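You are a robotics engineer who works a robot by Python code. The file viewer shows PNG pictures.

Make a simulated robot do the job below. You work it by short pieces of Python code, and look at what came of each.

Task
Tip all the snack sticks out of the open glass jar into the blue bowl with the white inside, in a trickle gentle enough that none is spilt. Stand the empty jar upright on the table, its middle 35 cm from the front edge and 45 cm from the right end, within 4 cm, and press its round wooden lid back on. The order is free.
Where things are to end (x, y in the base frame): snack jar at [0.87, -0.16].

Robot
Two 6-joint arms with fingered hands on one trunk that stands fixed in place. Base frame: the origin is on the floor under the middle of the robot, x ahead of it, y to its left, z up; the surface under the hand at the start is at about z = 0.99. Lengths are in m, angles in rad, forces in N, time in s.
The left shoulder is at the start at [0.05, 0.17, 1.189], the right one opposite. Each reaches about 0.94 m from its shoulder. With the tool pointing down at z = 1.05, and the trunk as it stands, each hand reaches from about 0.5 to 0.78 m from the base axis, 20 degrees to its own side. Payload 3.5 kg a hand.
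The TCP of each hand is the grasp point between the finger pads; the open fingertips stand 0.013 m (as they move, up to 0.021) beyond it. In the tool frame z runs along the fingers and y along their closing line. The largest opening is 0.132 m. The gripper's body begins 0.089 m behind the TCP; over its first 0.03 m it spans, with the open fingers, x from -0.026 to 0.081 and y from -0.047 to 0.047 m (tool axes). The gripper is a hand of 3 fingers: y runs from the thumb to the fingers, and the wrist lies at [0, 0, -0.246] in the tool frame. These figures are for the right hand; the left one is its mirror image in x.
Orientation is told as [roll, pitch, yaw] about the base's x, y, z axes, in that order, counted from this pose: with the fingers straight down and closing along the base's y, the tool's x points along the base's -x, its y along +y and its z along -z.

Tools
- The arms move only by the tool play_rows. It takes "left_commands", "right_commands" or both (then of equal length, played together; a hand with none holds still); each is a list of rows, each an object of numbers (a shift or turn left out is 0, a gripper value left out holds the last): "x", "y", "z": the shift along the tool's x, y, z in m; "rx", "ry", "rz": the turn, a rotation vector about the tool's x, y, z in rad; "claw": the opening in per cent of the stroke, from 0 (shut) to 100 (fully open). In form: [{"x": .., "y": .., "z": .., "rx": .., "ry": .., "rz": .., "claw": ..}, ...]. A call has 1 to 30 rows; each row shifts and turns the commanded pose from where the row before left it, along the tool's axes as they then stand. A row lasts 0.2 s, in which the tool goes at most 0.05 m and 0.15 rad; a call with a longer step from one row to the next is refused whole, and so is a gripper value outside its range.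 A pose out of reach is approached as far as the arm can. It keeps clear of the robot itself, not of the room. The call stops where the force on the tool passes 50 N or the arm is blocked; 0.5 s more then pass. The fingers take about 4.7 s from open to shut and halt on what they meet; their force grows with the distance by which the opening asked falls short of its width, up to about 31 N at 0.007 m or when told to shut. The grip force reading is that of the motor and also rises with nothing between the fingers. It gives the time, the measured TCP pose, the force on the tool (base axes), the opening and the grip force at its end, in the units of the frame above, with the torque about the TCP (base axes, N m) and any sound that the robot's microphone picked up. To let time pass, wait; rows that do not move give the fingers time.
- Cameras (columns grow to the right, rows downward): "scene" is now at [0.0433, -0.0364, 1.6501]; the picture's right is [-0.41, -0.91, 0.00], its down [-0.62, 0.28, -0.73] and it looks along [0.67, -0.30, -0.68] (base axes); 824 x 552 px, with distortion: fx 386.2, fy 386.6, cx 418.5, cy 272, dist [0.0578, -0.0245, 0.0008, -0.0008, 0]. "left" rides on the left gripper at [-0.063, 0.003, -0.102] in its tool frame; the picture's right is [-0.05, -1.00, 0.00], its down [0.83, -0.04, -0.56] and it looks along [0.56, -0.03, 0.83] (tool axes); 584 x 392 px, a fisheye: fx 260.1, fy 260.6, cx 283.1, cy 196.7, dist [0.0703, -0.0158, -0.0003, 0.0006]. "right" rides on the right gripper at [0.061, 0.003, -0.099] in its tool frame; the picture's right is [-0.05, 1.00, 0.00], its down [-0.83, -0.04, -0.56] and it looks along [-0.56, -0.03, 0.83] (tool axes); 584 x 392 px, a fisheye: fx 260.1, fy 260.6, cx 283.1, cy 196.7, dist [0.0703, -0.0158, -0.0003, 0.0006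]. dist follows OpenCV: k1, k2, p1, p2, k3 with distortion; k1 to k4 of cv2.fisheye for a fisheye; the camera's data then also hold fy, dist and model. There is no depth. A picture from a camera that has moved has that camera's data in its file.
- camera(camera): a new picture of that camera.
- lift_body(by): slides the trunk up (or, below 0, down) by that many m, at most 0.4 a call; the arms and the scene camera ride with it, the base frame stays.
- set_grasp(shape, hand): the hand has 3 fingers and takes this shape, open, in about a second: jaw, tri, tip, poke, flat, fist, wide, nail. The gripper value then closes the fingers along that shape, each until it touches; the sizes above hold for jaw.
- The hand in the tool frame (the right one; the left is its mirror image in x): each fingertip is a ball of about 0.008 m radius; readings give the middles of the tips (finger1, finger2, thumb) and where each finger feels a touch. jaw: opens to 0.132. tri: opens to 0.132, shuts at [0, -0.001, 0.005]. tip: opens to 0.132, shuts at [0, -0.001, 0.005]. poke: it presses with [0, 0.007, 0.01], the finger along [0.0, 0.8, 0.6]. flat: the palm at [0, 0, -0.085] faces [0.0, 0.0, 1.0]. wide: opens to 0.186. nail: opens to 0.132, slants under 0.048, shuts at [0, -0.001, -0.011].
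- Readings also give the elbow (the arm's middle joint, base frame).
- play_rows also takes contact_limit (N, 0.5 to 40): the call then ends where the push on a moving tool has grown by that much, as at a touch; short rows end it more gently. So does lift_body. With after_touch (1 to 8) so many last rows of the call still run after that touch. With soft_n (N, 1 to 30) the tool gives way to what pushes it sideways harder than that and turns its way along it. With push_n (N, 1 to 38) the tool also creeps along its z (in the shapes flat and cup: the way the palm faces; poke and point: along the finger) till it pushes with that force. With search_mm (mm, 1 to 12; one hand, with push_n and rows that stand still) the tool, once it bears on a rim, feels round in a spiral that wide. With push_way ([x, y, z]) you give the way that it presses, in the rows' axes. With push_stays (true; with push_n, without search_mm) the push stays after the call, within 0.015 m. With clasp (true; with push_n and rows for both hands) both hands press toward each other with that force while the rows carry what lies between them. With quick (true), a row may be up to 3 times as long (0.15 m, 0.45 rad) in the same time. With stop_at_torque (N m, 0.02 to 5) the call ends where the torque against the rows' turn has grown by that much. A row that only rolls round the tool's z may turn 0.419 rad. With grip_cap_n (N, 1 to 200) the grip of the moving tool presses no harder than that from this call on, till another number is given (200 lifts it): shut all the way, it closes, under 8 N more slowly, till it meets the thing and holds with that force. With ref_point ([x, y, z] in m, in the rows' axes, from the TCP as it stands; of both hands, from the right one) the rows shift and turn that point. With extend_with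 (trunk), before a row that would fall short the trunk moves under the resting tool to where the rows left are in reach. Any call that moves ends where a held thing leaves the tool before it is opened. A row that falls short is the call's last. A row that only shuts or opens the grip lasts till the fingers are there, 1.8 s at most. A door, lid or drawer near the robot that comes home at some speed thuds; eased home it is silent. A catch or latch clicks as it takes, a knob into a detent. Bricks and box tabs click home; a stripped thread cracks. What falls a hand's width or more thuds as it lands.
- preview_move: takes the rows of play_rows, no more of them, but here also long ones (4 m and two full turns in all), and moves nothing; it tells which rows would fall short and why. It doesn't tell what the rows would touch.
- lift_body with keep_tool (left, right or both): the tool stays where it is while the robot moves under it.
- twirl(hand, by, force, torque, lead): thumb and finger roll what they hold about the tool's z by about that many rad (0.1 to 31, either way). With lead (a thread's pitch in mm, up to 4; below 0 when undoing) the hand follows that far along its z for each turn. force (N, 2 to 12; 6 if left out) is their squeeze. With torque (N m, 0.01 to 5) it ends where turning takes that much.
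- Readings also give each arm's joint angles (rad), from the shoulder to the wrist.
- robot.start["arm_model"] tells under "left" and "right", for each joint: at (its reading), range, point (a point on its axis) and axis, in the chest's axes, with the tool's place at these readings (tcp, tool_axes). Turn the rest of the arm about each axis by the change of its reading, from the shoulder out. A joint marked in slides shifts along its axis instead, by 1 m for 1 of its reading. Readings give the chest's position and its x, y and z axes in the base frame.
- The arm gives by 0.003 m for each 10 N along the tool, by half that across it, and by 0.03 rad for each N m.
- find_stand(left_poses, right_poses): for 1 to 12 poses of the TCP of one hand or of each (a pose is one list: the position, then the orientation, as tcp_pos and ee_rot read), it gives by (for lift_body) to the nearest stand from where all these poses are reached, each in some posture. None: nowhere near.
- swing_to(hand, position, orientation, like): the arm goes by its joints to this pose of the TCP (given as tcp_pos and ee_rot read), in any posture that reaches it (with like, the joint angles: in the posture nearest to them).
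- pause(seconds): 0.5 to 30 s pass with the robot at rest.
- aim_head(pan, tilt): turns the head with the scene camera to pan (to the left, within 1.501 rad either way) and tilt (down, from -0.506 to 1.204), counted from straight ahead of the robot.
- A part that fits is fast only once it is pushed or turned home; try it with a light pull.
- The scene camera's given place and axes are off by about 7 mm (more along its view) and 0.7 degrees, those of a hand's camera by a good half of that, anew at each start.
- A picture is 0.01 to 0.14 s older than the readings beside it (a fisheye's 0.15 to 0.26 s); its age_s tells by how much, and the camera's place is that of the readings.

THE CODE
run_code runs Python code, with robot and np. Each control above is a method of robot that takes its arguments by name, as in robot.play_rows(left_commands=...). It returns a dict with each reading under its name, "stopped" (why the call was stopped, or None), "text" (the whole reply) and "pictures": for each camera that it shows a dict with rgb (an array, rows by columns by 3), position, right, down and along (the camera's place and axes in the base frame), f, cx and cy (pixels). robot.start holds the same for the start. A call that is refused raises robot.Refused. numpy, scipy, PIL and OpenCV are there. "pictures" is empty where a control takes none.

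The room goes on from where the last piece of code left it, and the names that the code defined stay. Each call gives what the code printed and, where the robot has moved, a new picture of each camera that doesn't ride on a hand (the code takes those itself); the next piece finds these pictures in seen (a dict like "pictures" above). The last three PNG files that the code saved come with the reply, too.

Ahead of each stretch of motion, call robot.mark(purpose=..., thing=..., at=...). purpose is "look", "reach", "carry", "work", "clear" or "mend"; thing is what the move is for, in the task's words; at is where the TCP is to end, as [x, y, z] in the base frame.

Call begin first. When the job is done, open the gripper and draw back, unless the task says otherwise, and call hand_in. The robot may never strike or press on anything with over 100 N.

Request:
begin()

```text
The code runs in /workdir/runs/start0.
time_s: 0.0
left_tcp_pos: [0.6817, 0.1703, 1.1005]
left_ee_rot: [0.001, 0.0, 0.0]
left_wrist_force: [1.0, -0.1, 0.3]
left_ft_torque: [-0.02, 0.01, -0.02]
left_width: 0.1322
left_gripper_force: 0.1
left_shape: jaw
left_fingertips: [[-0.0115, 0.0743, 0.0044], [0.0122, 0.0736, 0.0053], [-0.0005, -0.0752, 0.0045]]
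left_joint angles: [0.0, 1.815, 0.0, 0.232, 0.0, -1.815, 1.571]
left_elbow: [0.5852, 0.1735, 1.3244]
right_tcp_pos: [0.6835, -0.1691, 1.079]
right_ee_rot: [-0.001, 0.002, 0.0]
right_wrist_force: [-0.2, 0.5, -0.5]
right_ft_torque: [0.04, -0.01, 0.02]
right_width: 0.1316
right_gripper_force: 0.1
right_shape: jaw
right_fingertips: [[0.0116, 0.0739, 0.005], [-0.0121, 0.0746, 0.0048], [0.0003, -0.0744, 0.0033]]
right_joint angles: [0.0, 1.785, 0.0, 0.227, 0.0, -1.785, -1.571]
right_elbow: [0.5843, -0.1698, 1.3073]
trunk travel left (down, up): [-0.674, 0.036]
chest position: [0.0019, 0.0006, 1.1881]
chest axes: [[1.0, 0.0, -0.0012], [0.0, 1.0, 0.0], [0.0012, 0.0, 1.0]]
head pan, tilt: [-0.421, 0.747]
at 0 s; pictures: scene
```

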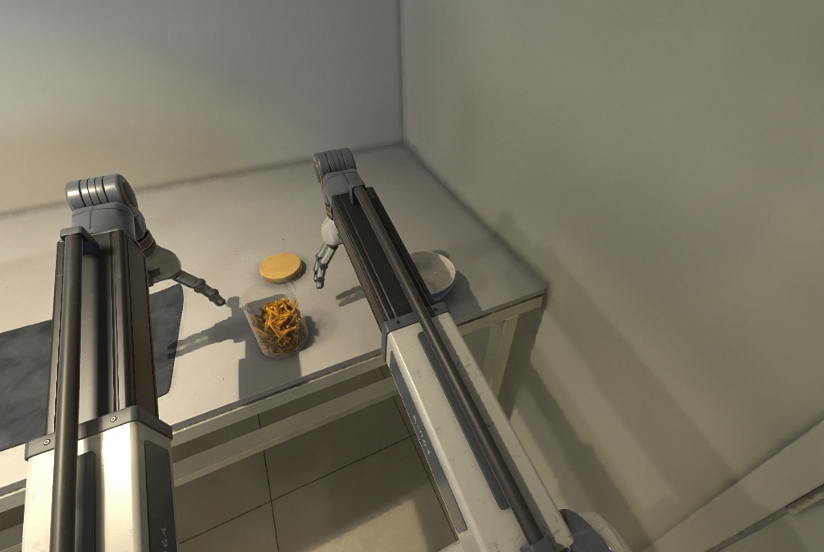

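```python
from PIL import Image
import json
print({k:(v if k not in('pictures',) else list(v.keys())) for k,v in robot.start.items() if k!='text'})
def save(p,name,scale=1,crop=None):
    im=Image.fromarray(p['rgb'])
    if crop: im=im.crop(crop)
    if scale!=1: im=im.resize((int(im.width*scale),int(im.height*scale)),Image.BICUBIC)
    im.save(name)
P0={}
for c in ['scene','left','right']:
    r=robot.camera(camera=c)
    P0[c]=r['pictures'][c]
    print(c,{k:v for k,v in P0[c].items() if k!='rgb'})
save(P0['scene'],'s.png',3,(200,200,560,400))
save(P0['left'],'l.png',2)
save(P0['right'],'r.png',2)
```

```text
{'stopped': None, 'time_s': 0.0, 'left_tcp_pos': [0.6817, 0.1703, 1.1005], 'left_ee_rot': [0.001, 0.0, 0.0], 'left_wrist_force': [1.0, -0.1, 0.3], 'left_ft_torque': [-0.02, 0.01, -0.02], 'left_width': 0.1322, 'left_gripper_force': 0.1, 'left_shape': 'jaw', 'left_fingertips': [[-0.0115, 0.0743, 0.0044], [0.0122, 0.0736, 0.0053], [-0.0005, -0.0752, 0.0045]], 'left_joint angles': [0.0, 1.815, 0.0, 0.232, 0.0, -1.815, 1.571], 'left_elbow': [0.5852, 0.1735, 1.3244], 'right_tcp_pos': [0.6835, -0.1691, 1.079], 'right_ee_rot': [-0.001, 0.002, 0.0], 'right_wrist_force': [-0.2, 0.5, -0.5], 'right_ft_torque': [0.04, -0.01, 0.02], 'right_width': 0.1316, 'right_gripper_force': 0.1, 'right_shape': 'jaw', 'right_fingertips': [[0.0116, 0.0739, 0.005], [-0.0121, 0.0746, 0.0048], [0.0003, -0.0744, 0.0033]], 'right_joint angles': [0.0, 1.785, 0.0, 0.227, 0.0, -1.785, -1.571], 'right_elbow': [0.5843, -0.1698, 1.3073], 'trunk travel left (down, up)': [-0.674, 0.036], 'chest position': [0.0019, 0.0006, 1.1881], 'chest axes': [[1.0, 0.0, -0.0012], [0.0, 1.0, 0.0], [0.0012, 0.0, 1.0]], 'head pan, tilt': [-0.421, 0.747], 'pictures': ['scene', 'right', 'left'], 'arm_model': {'left': {'at':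 [0.0, 1.81514, 0.0, 0.23143, 0.0, -1.81479, 1.57132], 'range': [[-1.8675, 1.8675], [0.66323, 2.40855], [0.0, 0.0], [0.0, 0.27925], [-2.86234, 2.86234], [-2.00713, 2.00713], [-3.00197, 3.00197]], 'point': [[0.0487, 0.17, -0.1292], [0.0485, 0.17, 0.0008], [0.3395, 0.17, 0.0738], [0.5834, 0.17, 0.1349], [0.5834, 0.17, 0.1349], [0.6804, 0.17, 0.1592], [0.6805, 0.17, 0.0942]], 'axis': [[-0.0012, 0.0, 1.0], [0.0, -1.0, 0.0], [0.0, 0.0, 0.0], [0.97, 0.0, 0.2432], [-0.97, 0.0, -0.2432], [0.0, -1.0, 0.0], [-0.0017, 0.0, 1.0]], 'slides': [False, False, False, True, False, False, False], 'tcp': [0.6808, 0.17, -0.0871], 'tool_axes': [[-1.0, -0.0005, -0.0017], [-0.0005, 1.0, 0.0], [0.0017, 0.0, -1.0]]}, 'right': {'at': [0.0, 1.7853, 0.0, 0.22654, 0.0, -1.78495, -1.5708], 'range': [[-1.8675, 1.8675], [0.66323, 2.40855], [0.0, 0.0], [0.0, 0.27925], [-2.86234, 2.86234], [-2.00713, 2.00713], [-3.00197, 3.00197]], 'point': [[0.0487, -0.17, -0.1292], [0.0485, -0.17, 0.0008], [0.3416, -0.17, 0.065], [0.5824, -0.17, 0.1178], [0.5824, -0.17, 0.1178], [0.6801, -0.17, 0.1392], [0.6802, -0.17, 0.0742]], 'axis': [[0.0012, 0.0, -1.0], [0.0, -1.0, 0.0], [0.0, 0.0, 0.0], [0.9768, 0.0, 0.214], [0.9768, 0.0, 0.214], [0.0, -1.0, 0.0001], [0.0015, -0.0001, -1.0]], 'slides': [False, False, False, True, False, False, False], 'tcp': [0.6805, -0.17, -0.1072], 'tool_axes': [[-1.0, 0.0, -0.0015], [0.0, 1.0, -0.0001], [0.0015, -0.0001, -1.0]]}}}
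scene {'position': array([ 0.0433, -0.0364,  1.6501]), 'right': array([-4.084e-01, -9.128e-01,  5.000e-04]), 'down': array([-0.6205,  0.2772, -0.7336]), 'along': array([ 0.6695, -0.2999, -0.6796]), 'f': 386.2, 'cx': 418.5, 'cy': 272.0, 'fy': 386.6, 'dist': array([ 0.0578, -0.0245,  0.0008, -0.0008,  0.    ]), 'model': 'radial', 'age_s': 0.038}
left {'position': array([0.7469, 0.1738, 1.1998]), 'right': array([ 5.110e-02, -9.987e-01,  8.000e-04]), 'down': array([-0.8304, -0.042 ,  0.5556]), 'along': array([-0.5549, -0.029 , -0.8314]), 'f': 260.1, 'cx': 283.1, 'cy': 196.7, 'fy': 260.6, 'dist': array([ 0.0703, -0.0158, -0.0003,  0.0006]), 'model': 'fisheye', 'age_s': 0.221}
right {'position': array([ 0.622 , -0.1672,  1.1776]), 'right': array([ 5.090e-02,  9.987e-01, -3.000e-04]), 'down': array([ 0.8316, -0.0422,  0.5538]), 'along': array([ 0.553 , -0.0284, -0.8327]), 'f': 260.1, 'cx': 283.1, 'cy': 196.7, 'fy': 260.6, 'dist': array([ 0.0703, -0.0158, -0.0003,  0.0006]), 'model': 'fisheye', 'age_s': 0.202}
at 0 s; pictures: s.png, l.png, r.png
```

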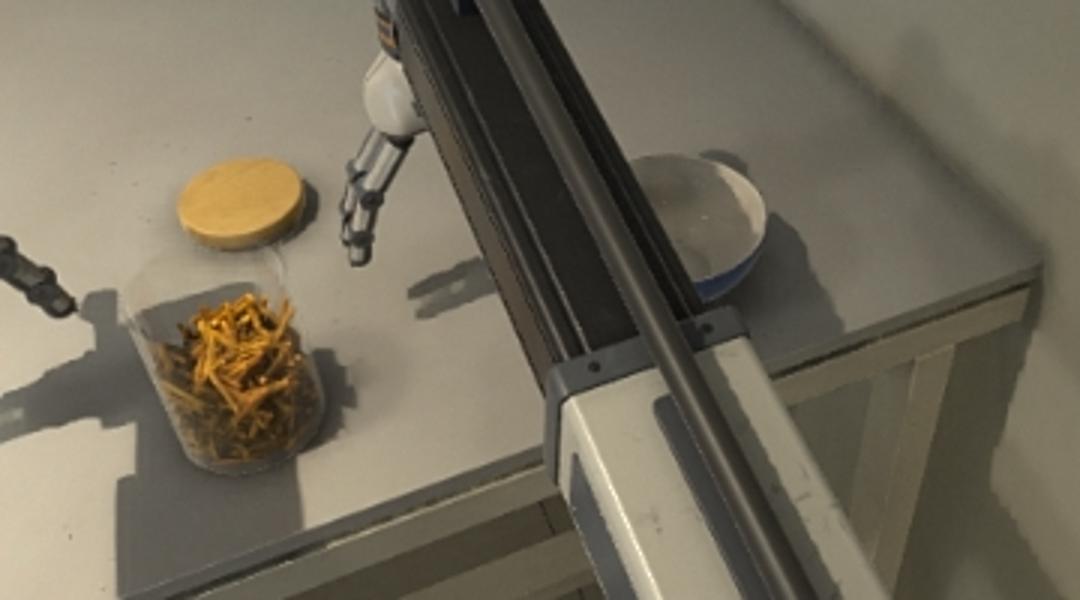

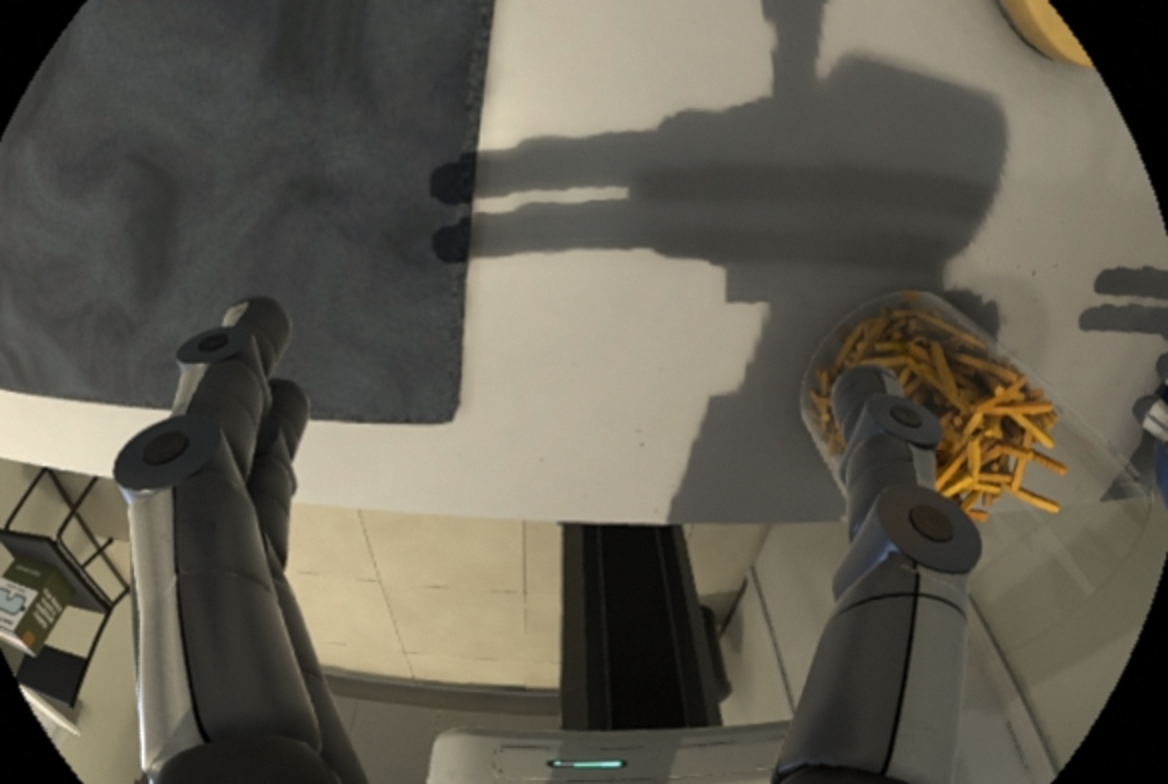

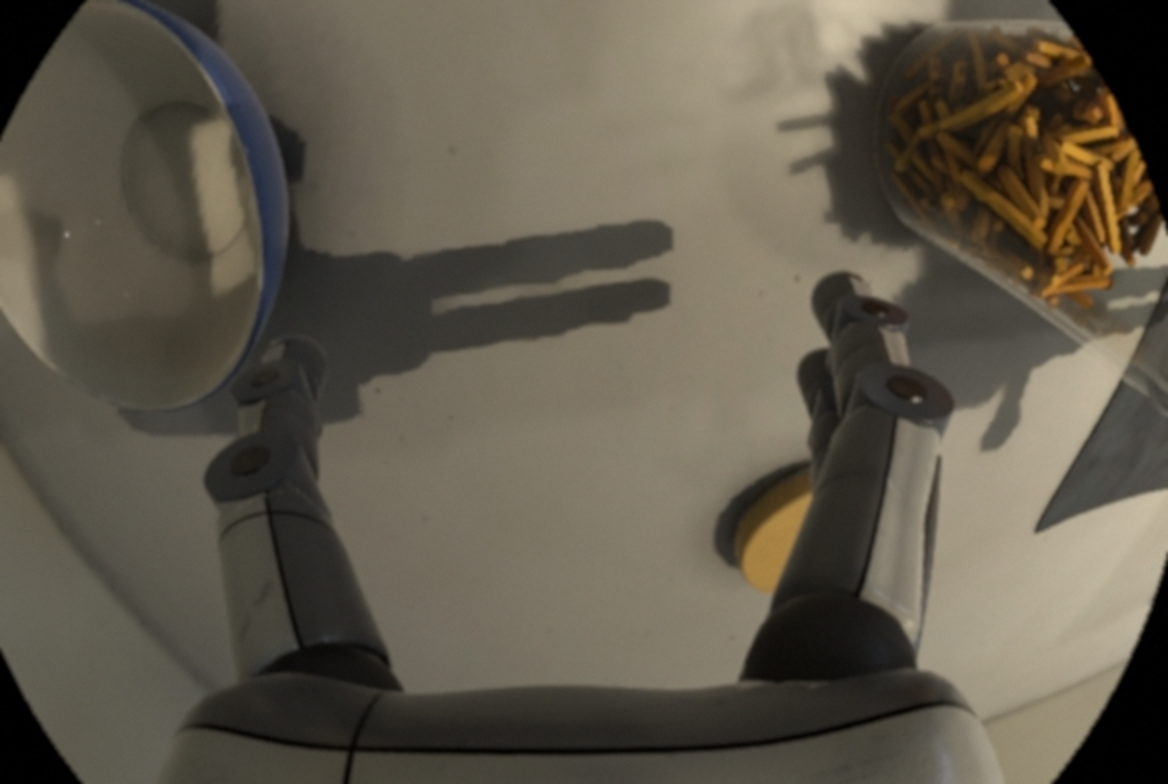

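```python
import cv2
from scipy.spatial.transform import Rotation as Rot
from scipy.optimize import least_squares
def KD(p):
    K=np.array([[p['f'],0,p['cx']],[0,p.get('fy',p['f']),p['cy']],[0,0,1.]]); return K,np.array(p['dist'],float)
def Rc(p): return np.array([p['right'],p['down'],p['along']],float)
def ray(p,uv):
    K,D=KD(p); uv=np.array(uv,float).reshape(-1,1,2)
    if p['model']=='fisheye': n=cv2.fisheye.undistortPoints(uv,K,D)
    else: n=cv2.undistortPoints(uv,K,D)
    n=n.reshape(-1,2); d=np.c_[n,np.ones(len(n))]@Rc(p)
    return d/np.linalg.norm(d,axis=1,keepdims=True)
def proj(p,X):
    K,D=KD(p); X=np.array(X,float).reshape(-1,3); Xc=(X-np.array(p['position']))@Rc(p).T
    if p['model']=='fisheye':
        r=np.hypot(Xc[:,0],Xc[:,1])+1e-12; th=np.arctan2(r,Xc[:,2])
        td=th*(1+D[0]*th**2+D[1]*th**4+D[2]*th**6+D[3]*th**8)
        return np.c_[K[0,0]*td*Xc[:,0]/r+K[0,2],K[1,1]*td*Xc[:,1]/r+K[1,2]]
    uv,_=cv2.projectPoints(Xc,np.zeros(3),np.zeros(3),K,D); return uv.reshape(-1,2)
def onz(p,uv,z):
    d=ray(p,uv); o=np.array(p['position']); return o+d*((z-o[2])/d[:,2])[:,None]
def tri(obs):
    A=np.zeros((3,3));b=np.zeros(3)
    for p,uv in obs:
        d=ray(p,uv)[0];M=np.eye(3)-np.outer(d,d);A+=M;b+=M@np.array(p['position'])
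    X=np.linalg.solve(A,b)
    return X,[np.round(proj(p,X)[0]-np.array(uv),1) for p,uv in obs]
def zoom(p,name,box,s,gain=1.0,curves=(),grid=20,gamma=1.0):
    x0,y0,x1,y1=box
    im=p['rgb'][y0:y1,x0:x1].astype(float)/255
    im=np.clip((im*gain),0,1)**gamma*255
    im=cv2.resize(im.astype(np.uint8),None,fx=s,fy=s,interpolation=cv2.INTER_CUBIC)
    if grid:
        for x in range((x0//grid+1)*grid,x1,grid):
            X=int((x-x0+.5)*s); cv2.line(im,(X,0),(X,8),(255,255,0),1); cv2.putText(im,str(x),(X-12,20),0,0.4,(255,255,0),1)
            for y in range((y0//grid+1)*grid,y1,grid):
                Y=int((y-y0+.5)*s); cv2.circle(im,(X,Y),1,(0,255,255),-1)
        for y in range((y0//grid+1)*grid,y1,grid):
            Y=int((y-y0+.5)*s); cv2.line(im,(0,Y),(8,Y),(255,255,0),1); cv2.putText(im,str(y),(10,Y+4),0,0.4,(255,255,0),1)
    for c,col in curves:
        for u,v in proj(p,c):
            if np.isfinite(u) and abs(u)<5000 and abs(v)<5000: cv2.circle(im,(int((u-x0+.5)*s),int((v-y0+.5)*s)),1,col,-1)
    Image.fromarray(im).save(name)
def circ(c,r,n=72,R=np.eye(3)):
    a=np.linspace(0,2*np.pi,n,endpoint=False); return np.array(c)+np.c_[r*np.cos(a),r*np.sin(a),0*a]@R.T
def avg(cam,n=6):
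    ps=[robot.camera(camera=cam)['pictures'][cam] for _ in range(n)]
    p=dict(ps[-1]); p['rgb']=np.mean([q['rgb'].astype(float) for q in ps],0).round().astype(np.uint8); 
    print(cam,'diff',np.abs(ps[0]['rgb'].astype(float)-ps[1]['rgb']).mean())
    return p
np.set_printoptions(precision=4,suppress=True,linewidth=160)
for c in P0: P0[c]=avg(c)
zoom(P0['scene'],'s.png',(225,240,345,370),8,1.3,grid=10)
zoom(P0['scene'],'s2.png',(390,230,570,330),6,1.8,grid=10)
zoom(P0['left'],'l.png',(380,120,584,340),5,1.4)
```

```text
scene diff 0.9318922658411894
left diff 8.454375757152176
right diff 2.7051358214518686
at 0 s; pictures: s.png, s2.png, l.png
```

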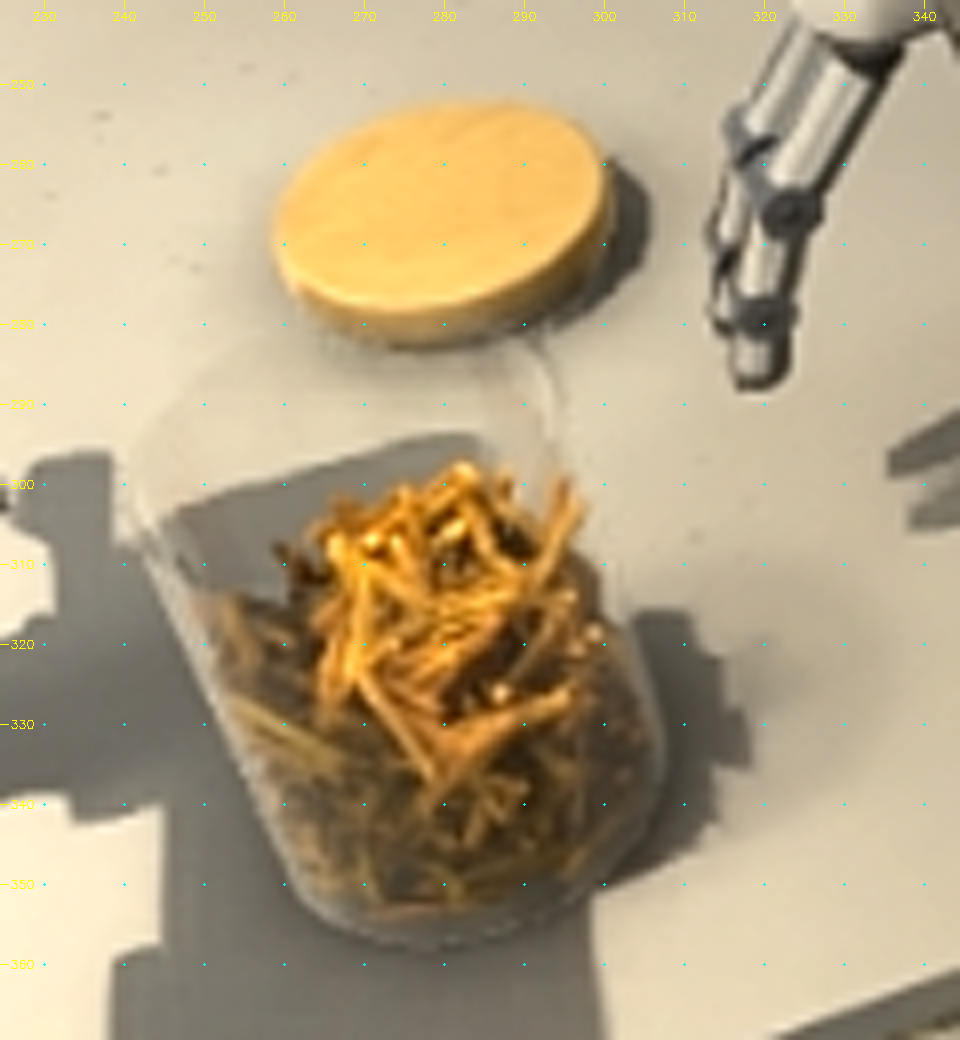

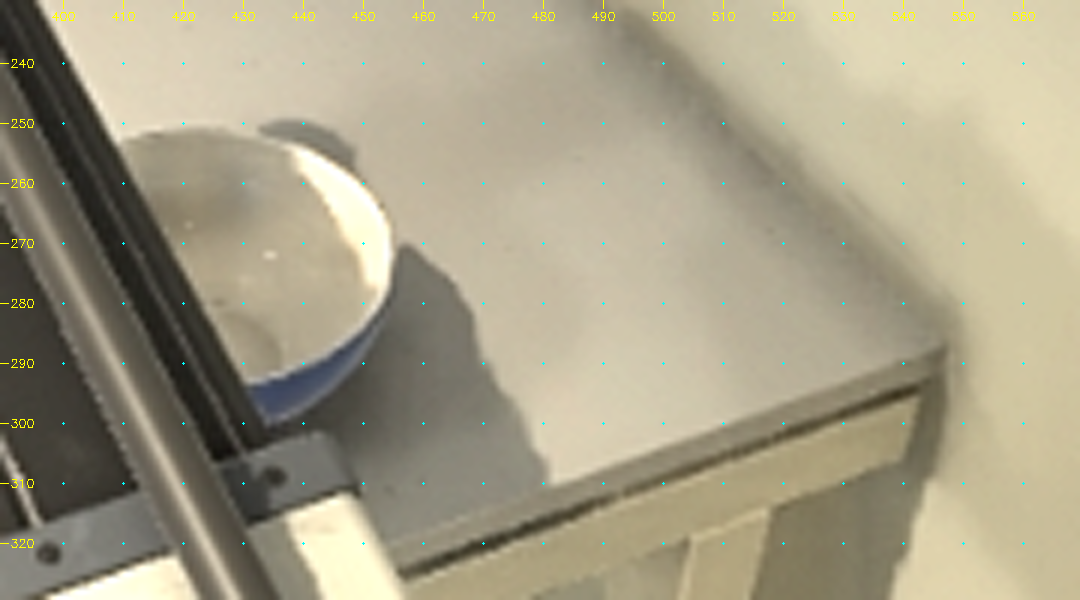

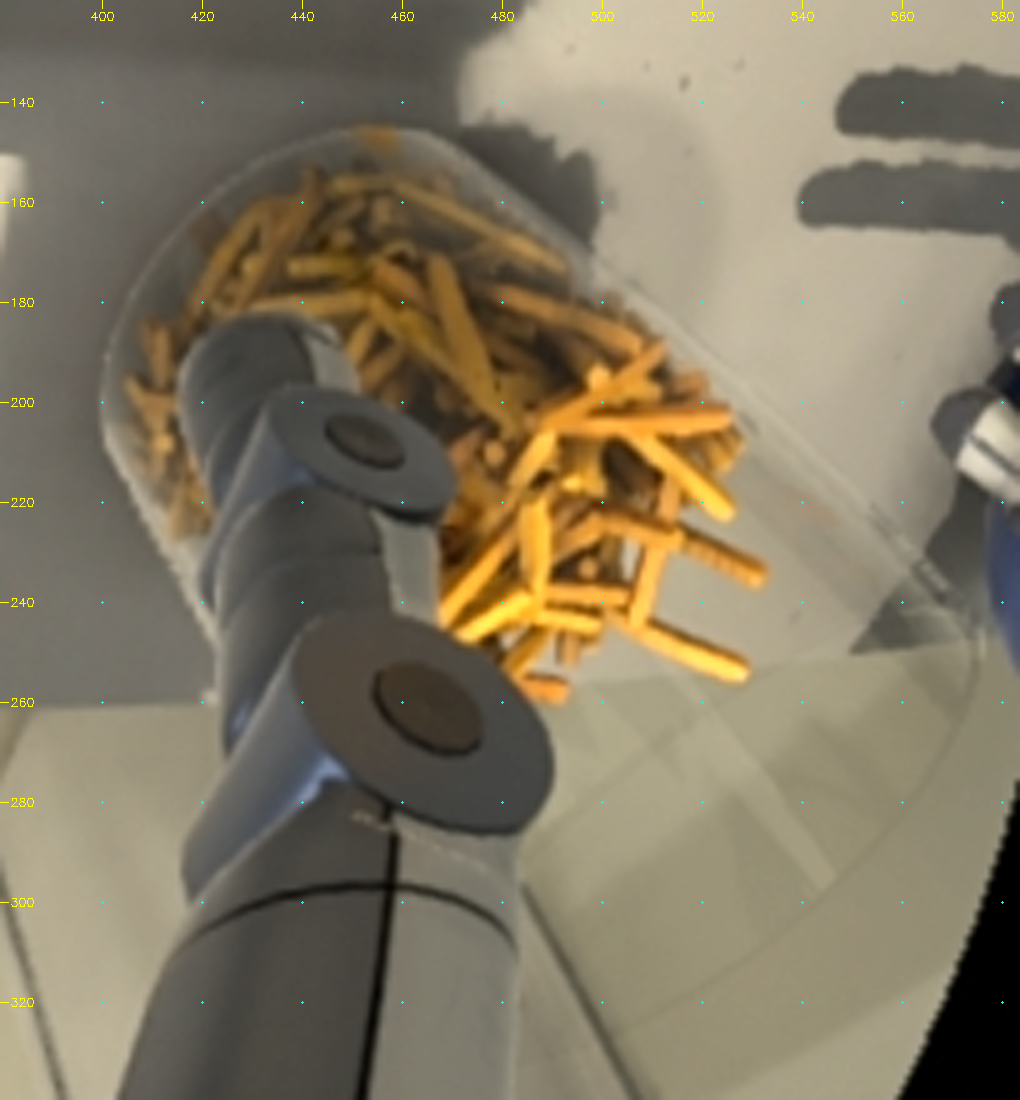

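```python
S,L,Rr=P0['scene'],P0['left'],P0['right']
print('front edge scene',onz(S,[(547,287),(481,310),(455,319.5),(325,369)],0.99))
print('front edge left',onz(L,[(390,261),(420,260),(550,250),(150,252)],0.99))
print('mat corner',onz(S,[(181,284)],0.99),onz(Rr,[(518,265)],0.99), tri([(S,(181,284)),(Rr,(518,265))]))
print('mat corner near',onz(S,[(168,392)],0.99),onz(L,[(228,211)],0.99), tri([(S,(168,392)),(L,(228,211))]))
print('speck',tri([(S,(311.6,306.5)),(L,(516.4,136)),(Rr,(398,139.3))]))
print('speck',tri([(L,(516.4,136)),(Rr,(398,139.3))]))
print('speck2',tri([(L,(527.4,132.5)),(Rr,(381,146.5))]))
zoom(Rr,'r.png',(360,0,584,220),5,1.6)
zoom(Rr,'r2.png',(0,0,200,220),5,1.8)
zoom(Rr,'r3.png',(340,210,440,310),8,1.8,grid=10)
```

```text
front edge scene [[ 0.5194 -0.588   0.99  ]
 [ 0.52   -0.4055  0.99  ]
 [ 0.5192 -0.3384  0.99  ]
 [ 0.5126 -0.0453  0.99  ]]
front edge left [[ 0.5169  0.0275  0.99  ]
 [ 0.5172 -0.0164  0.99  ]
 [ 0.5172 -0.3136  0.99  ]
 [ 0.5155  0.3285  0.99  ]]
mat corner [[0.8869 0.2073 0.99  ]] [[0.8878 0.1738 0.99  ]] (array([0.9203, 0.2166, 0.9655]), [array([-0.1, -0.5]), array([-0.1, -0.8])])
mat corner near [[0.585  0.2284 0.99  ]] [[0.5865 0.2217 0.99  ]] (array([0.585 , 0.2252, 0.9894]), [array([ 2.1, -0.5]), array([-3.1,  0.7])])
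speck (array([ 0.6965, -0.0696,  0.987 ]), [array([ 4.5, -3.4]), array([-6.6, -1.8]), array([ 8.9, -1. ])])
speck (array([ 0.6966, -0.0785,  0.9892]), [array([-0.1,  0.1]), array([-0.1,  0.1])])
speck2 (array([ 0.7031, -0.0931,  0.9903]), [array([-0.5,  0.5]), array([-0.4,  1. ])])
at 0 s; pictures: r.png, r2.png, r3.png
```

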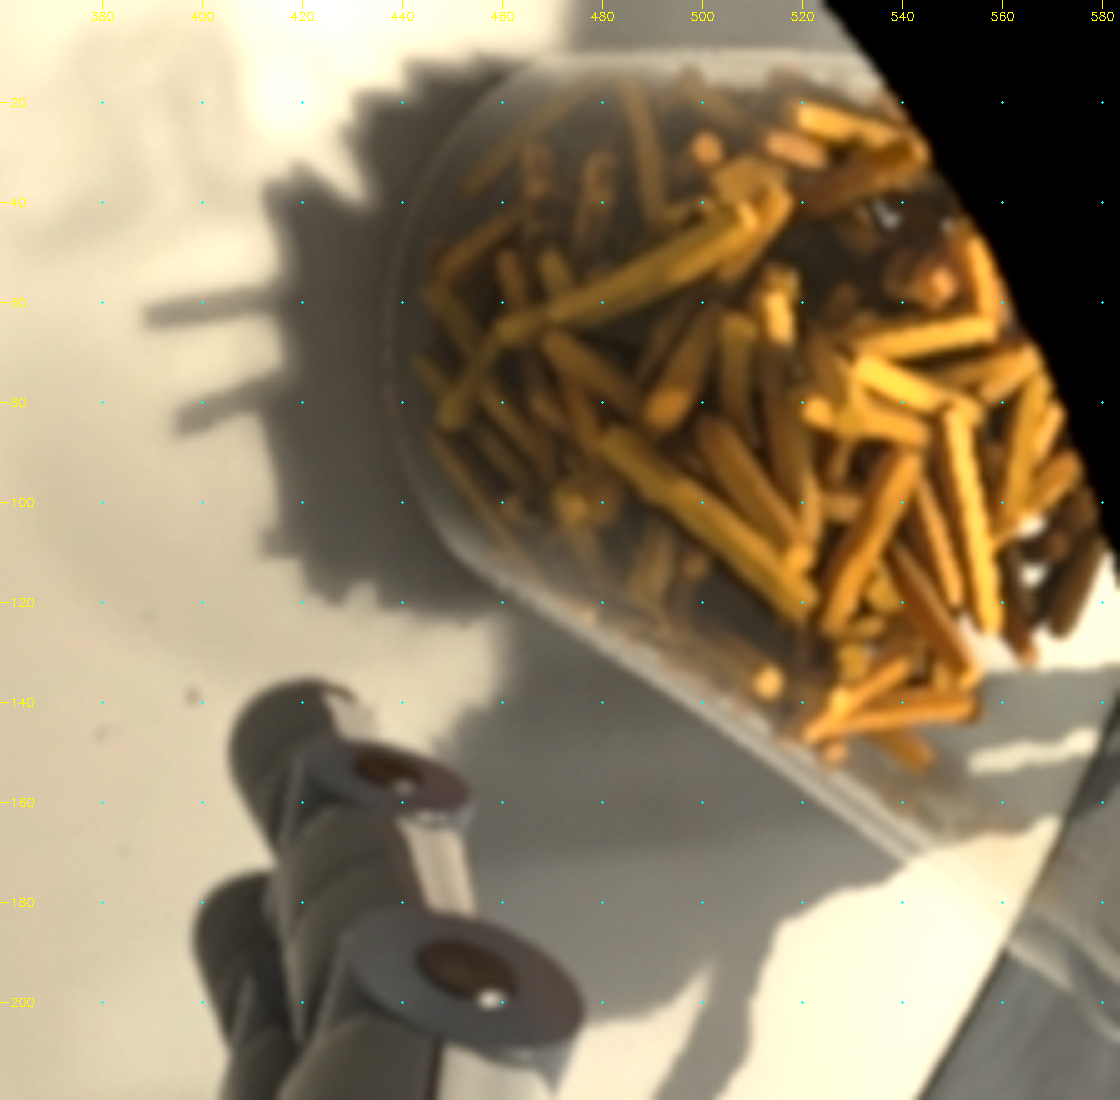

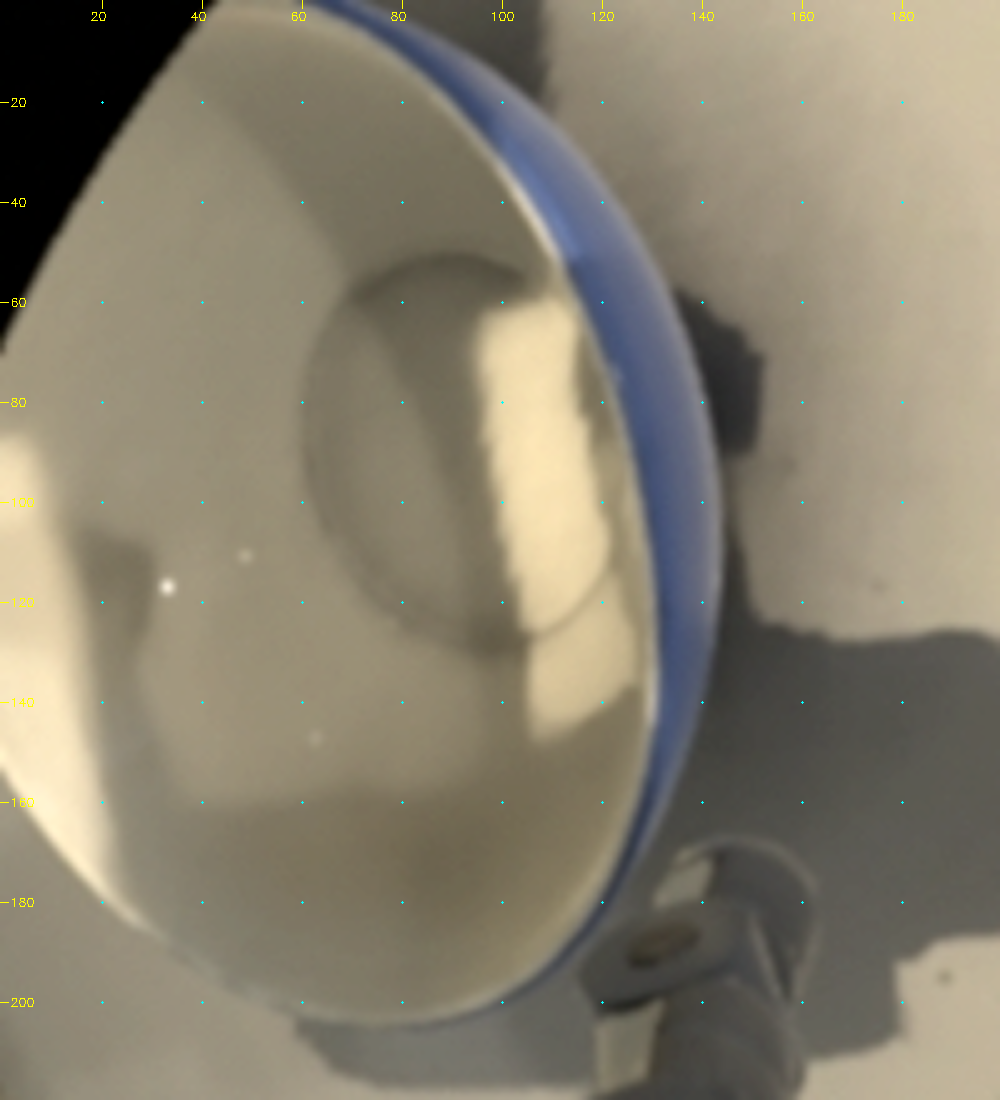

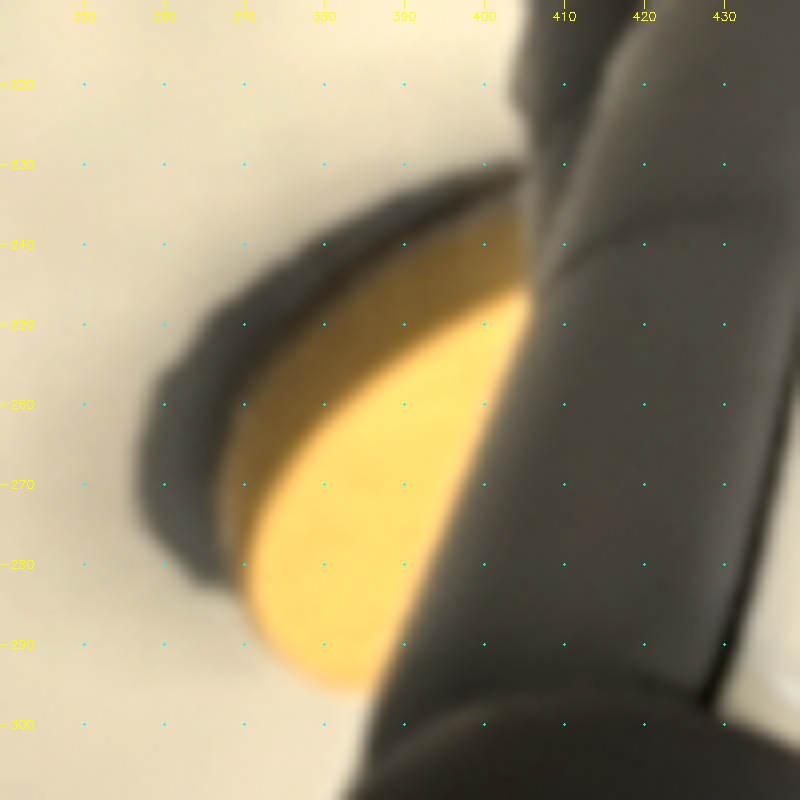

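```python
R0=np.diag([-1.,1,-1])
def Rof(rpy): return Rot.from_euler('xyz',rpy).as_matrix()@R0
def rpyof(R): return Rot.from_matrix(R@R0.T).as_euler('xyz')
def pose(r,h): return np.array(r[h+'_tcp_pos']),Rof(r[h+'_ee_rot'])
st=robot.start
tips={}
for h in ['left','right']:
    p,R=pose(st,h); tips[h]=p+np.array(st[h+'_fingertips'])@R.T
    print(h,tips[h],proj(S,tips[h]),proj(P0[h],tips[h]))
print(proj(L,tips['right']))
def sph(p,c,r,n=36):
    d=np.array(c)-p['position']; d/=np.linalg.norm(d); a=np.cross(d,[0,0,1.]);a/=np.linalg.norm(a);b=np.cross(d,a)
    return circ(c,r,n,np.c_[a,b,d])
cv=lambda p:[(sph(p,t,0.008),(255,0,0)) for h in tips for t in tips[h]]
zoom(S,'s.png',(190,250,340,330),7,1.3,cv(S),grid=10)
zoom(L,'l.png',(0,0,584,392),2,1.3,cv(L),grid=40)
zoom(Rr,'r.png',(0,0,584,392),2,1.5,cv(Rr),grid=40)
```

```text
left [[0.6932 0.2446 1.0962]
 [0.6695 0.2439 1.0953]
 [0.6822 0.0951 1.0959]] [[134.105  316.2925]
 [133.762  325.6819]
 [223.2608 295.9365]] [[131.4122 163.7252]
 [144.0578 202.8209]
 [427.1286 195.3933]]
right [[ 0.6719 -0.0952  1.0739]
 [ 0.6956 -0.0945  1.0741]
 [ 0.6832 -0.2435  1.0758]] [[323.5145 279.6506]
 [320.5128 272.8001]
 [386.6593 257.4501]] [[438.3827 157.1079]
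 [428.7535 198.252 ]
 [138.8838 192.1865]]
[[570.389  200.684 ]
 [581.7265 178.6941]
 [623.5942 197.9546]]
at 0 s; pictures: s.png, l.png, r.png
```

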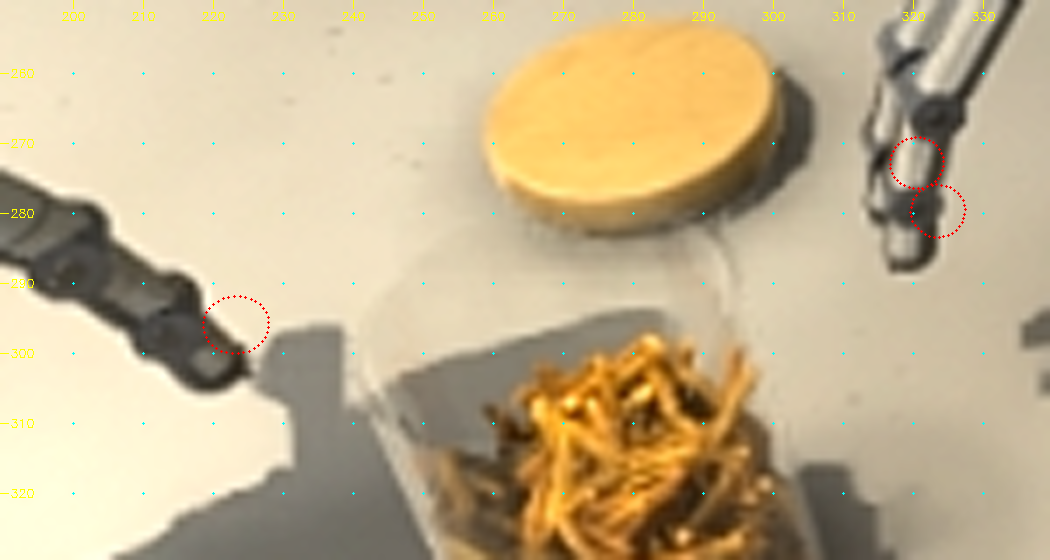

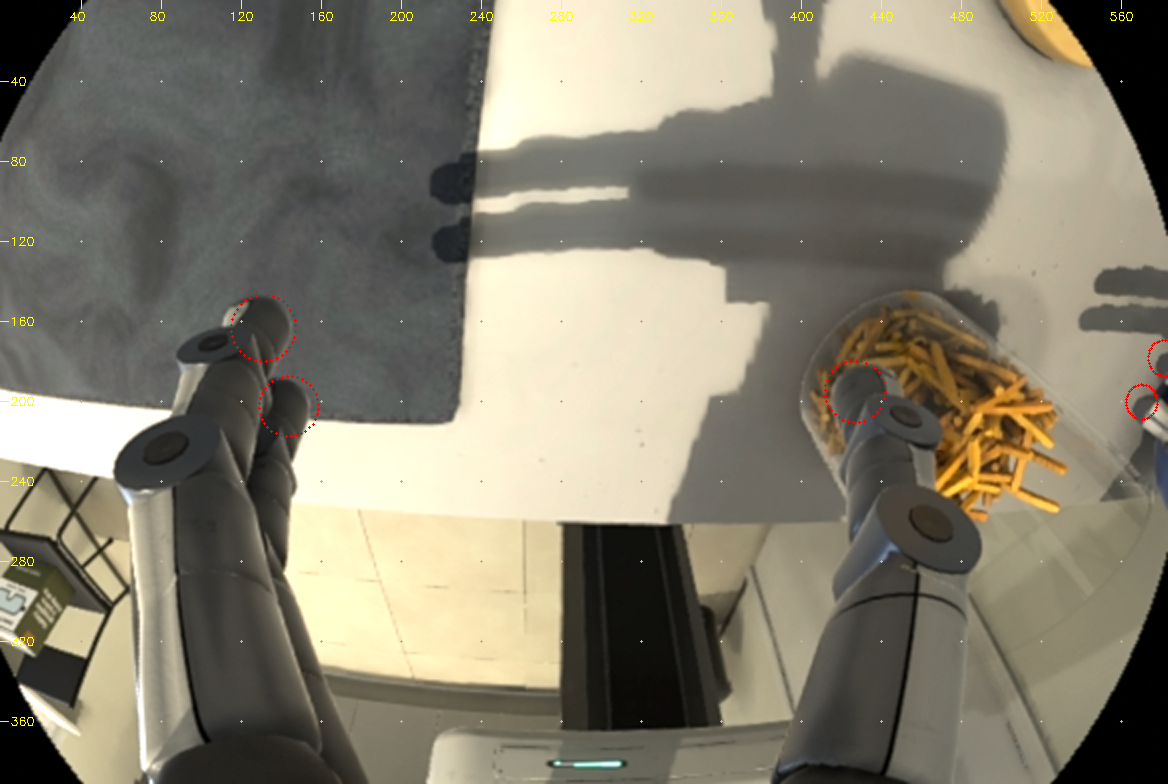

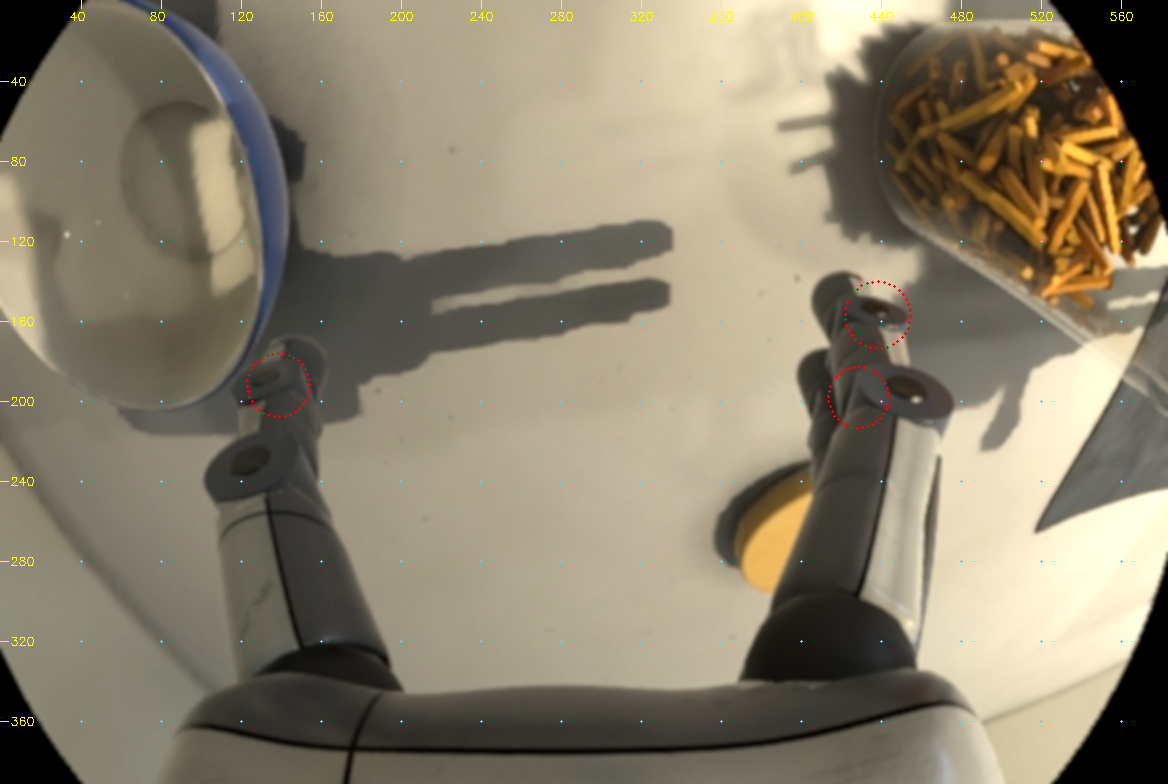

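```python
def mosaic(items,name,half=20,s=8,cols=4,gain=1.6):
    tiles=[]
    for p,(u,v) in items:
        u=int(round(u));v=int(round(v))
        H,W=p['rgb'].shape[:2]
        x0=min(max(u-half,0),W-2*half);y0=min(max(v-half,0),H-2*half)
        zoom(p,'/tmp/t.jpg',(x0,y0,x0+2*half,y0+2*half),s,gain,grid=10,gamma=0.8)
        tiles.append(np.array(Image.open('/tmp/t.jpg')))
    while len(tiles)%cols: tiles.append(tiles[0]*0)
    Image.fromarray(np.vstack([np.hstack(tiles[i:i+cols]) for i in range(0,len(tiles),cols)])).save(name)
mosaic([(Rr,(420,151)),(Rr,(412,188)),(Rr,(148,183)),(Rr,(518,260)),(L,(130,163)),(L,(141,203)),(L,(431,198)),(L,(228,208)),(S,(181,284)),(S,(168,392)),(S,(330,305)),(L,(560,200))],'m.png',gain=1.3)
zoom(S,'s.png',(150,130,570,440),3,1.3)
```

```text
at 0 s; pictures: m.png, s.png
```

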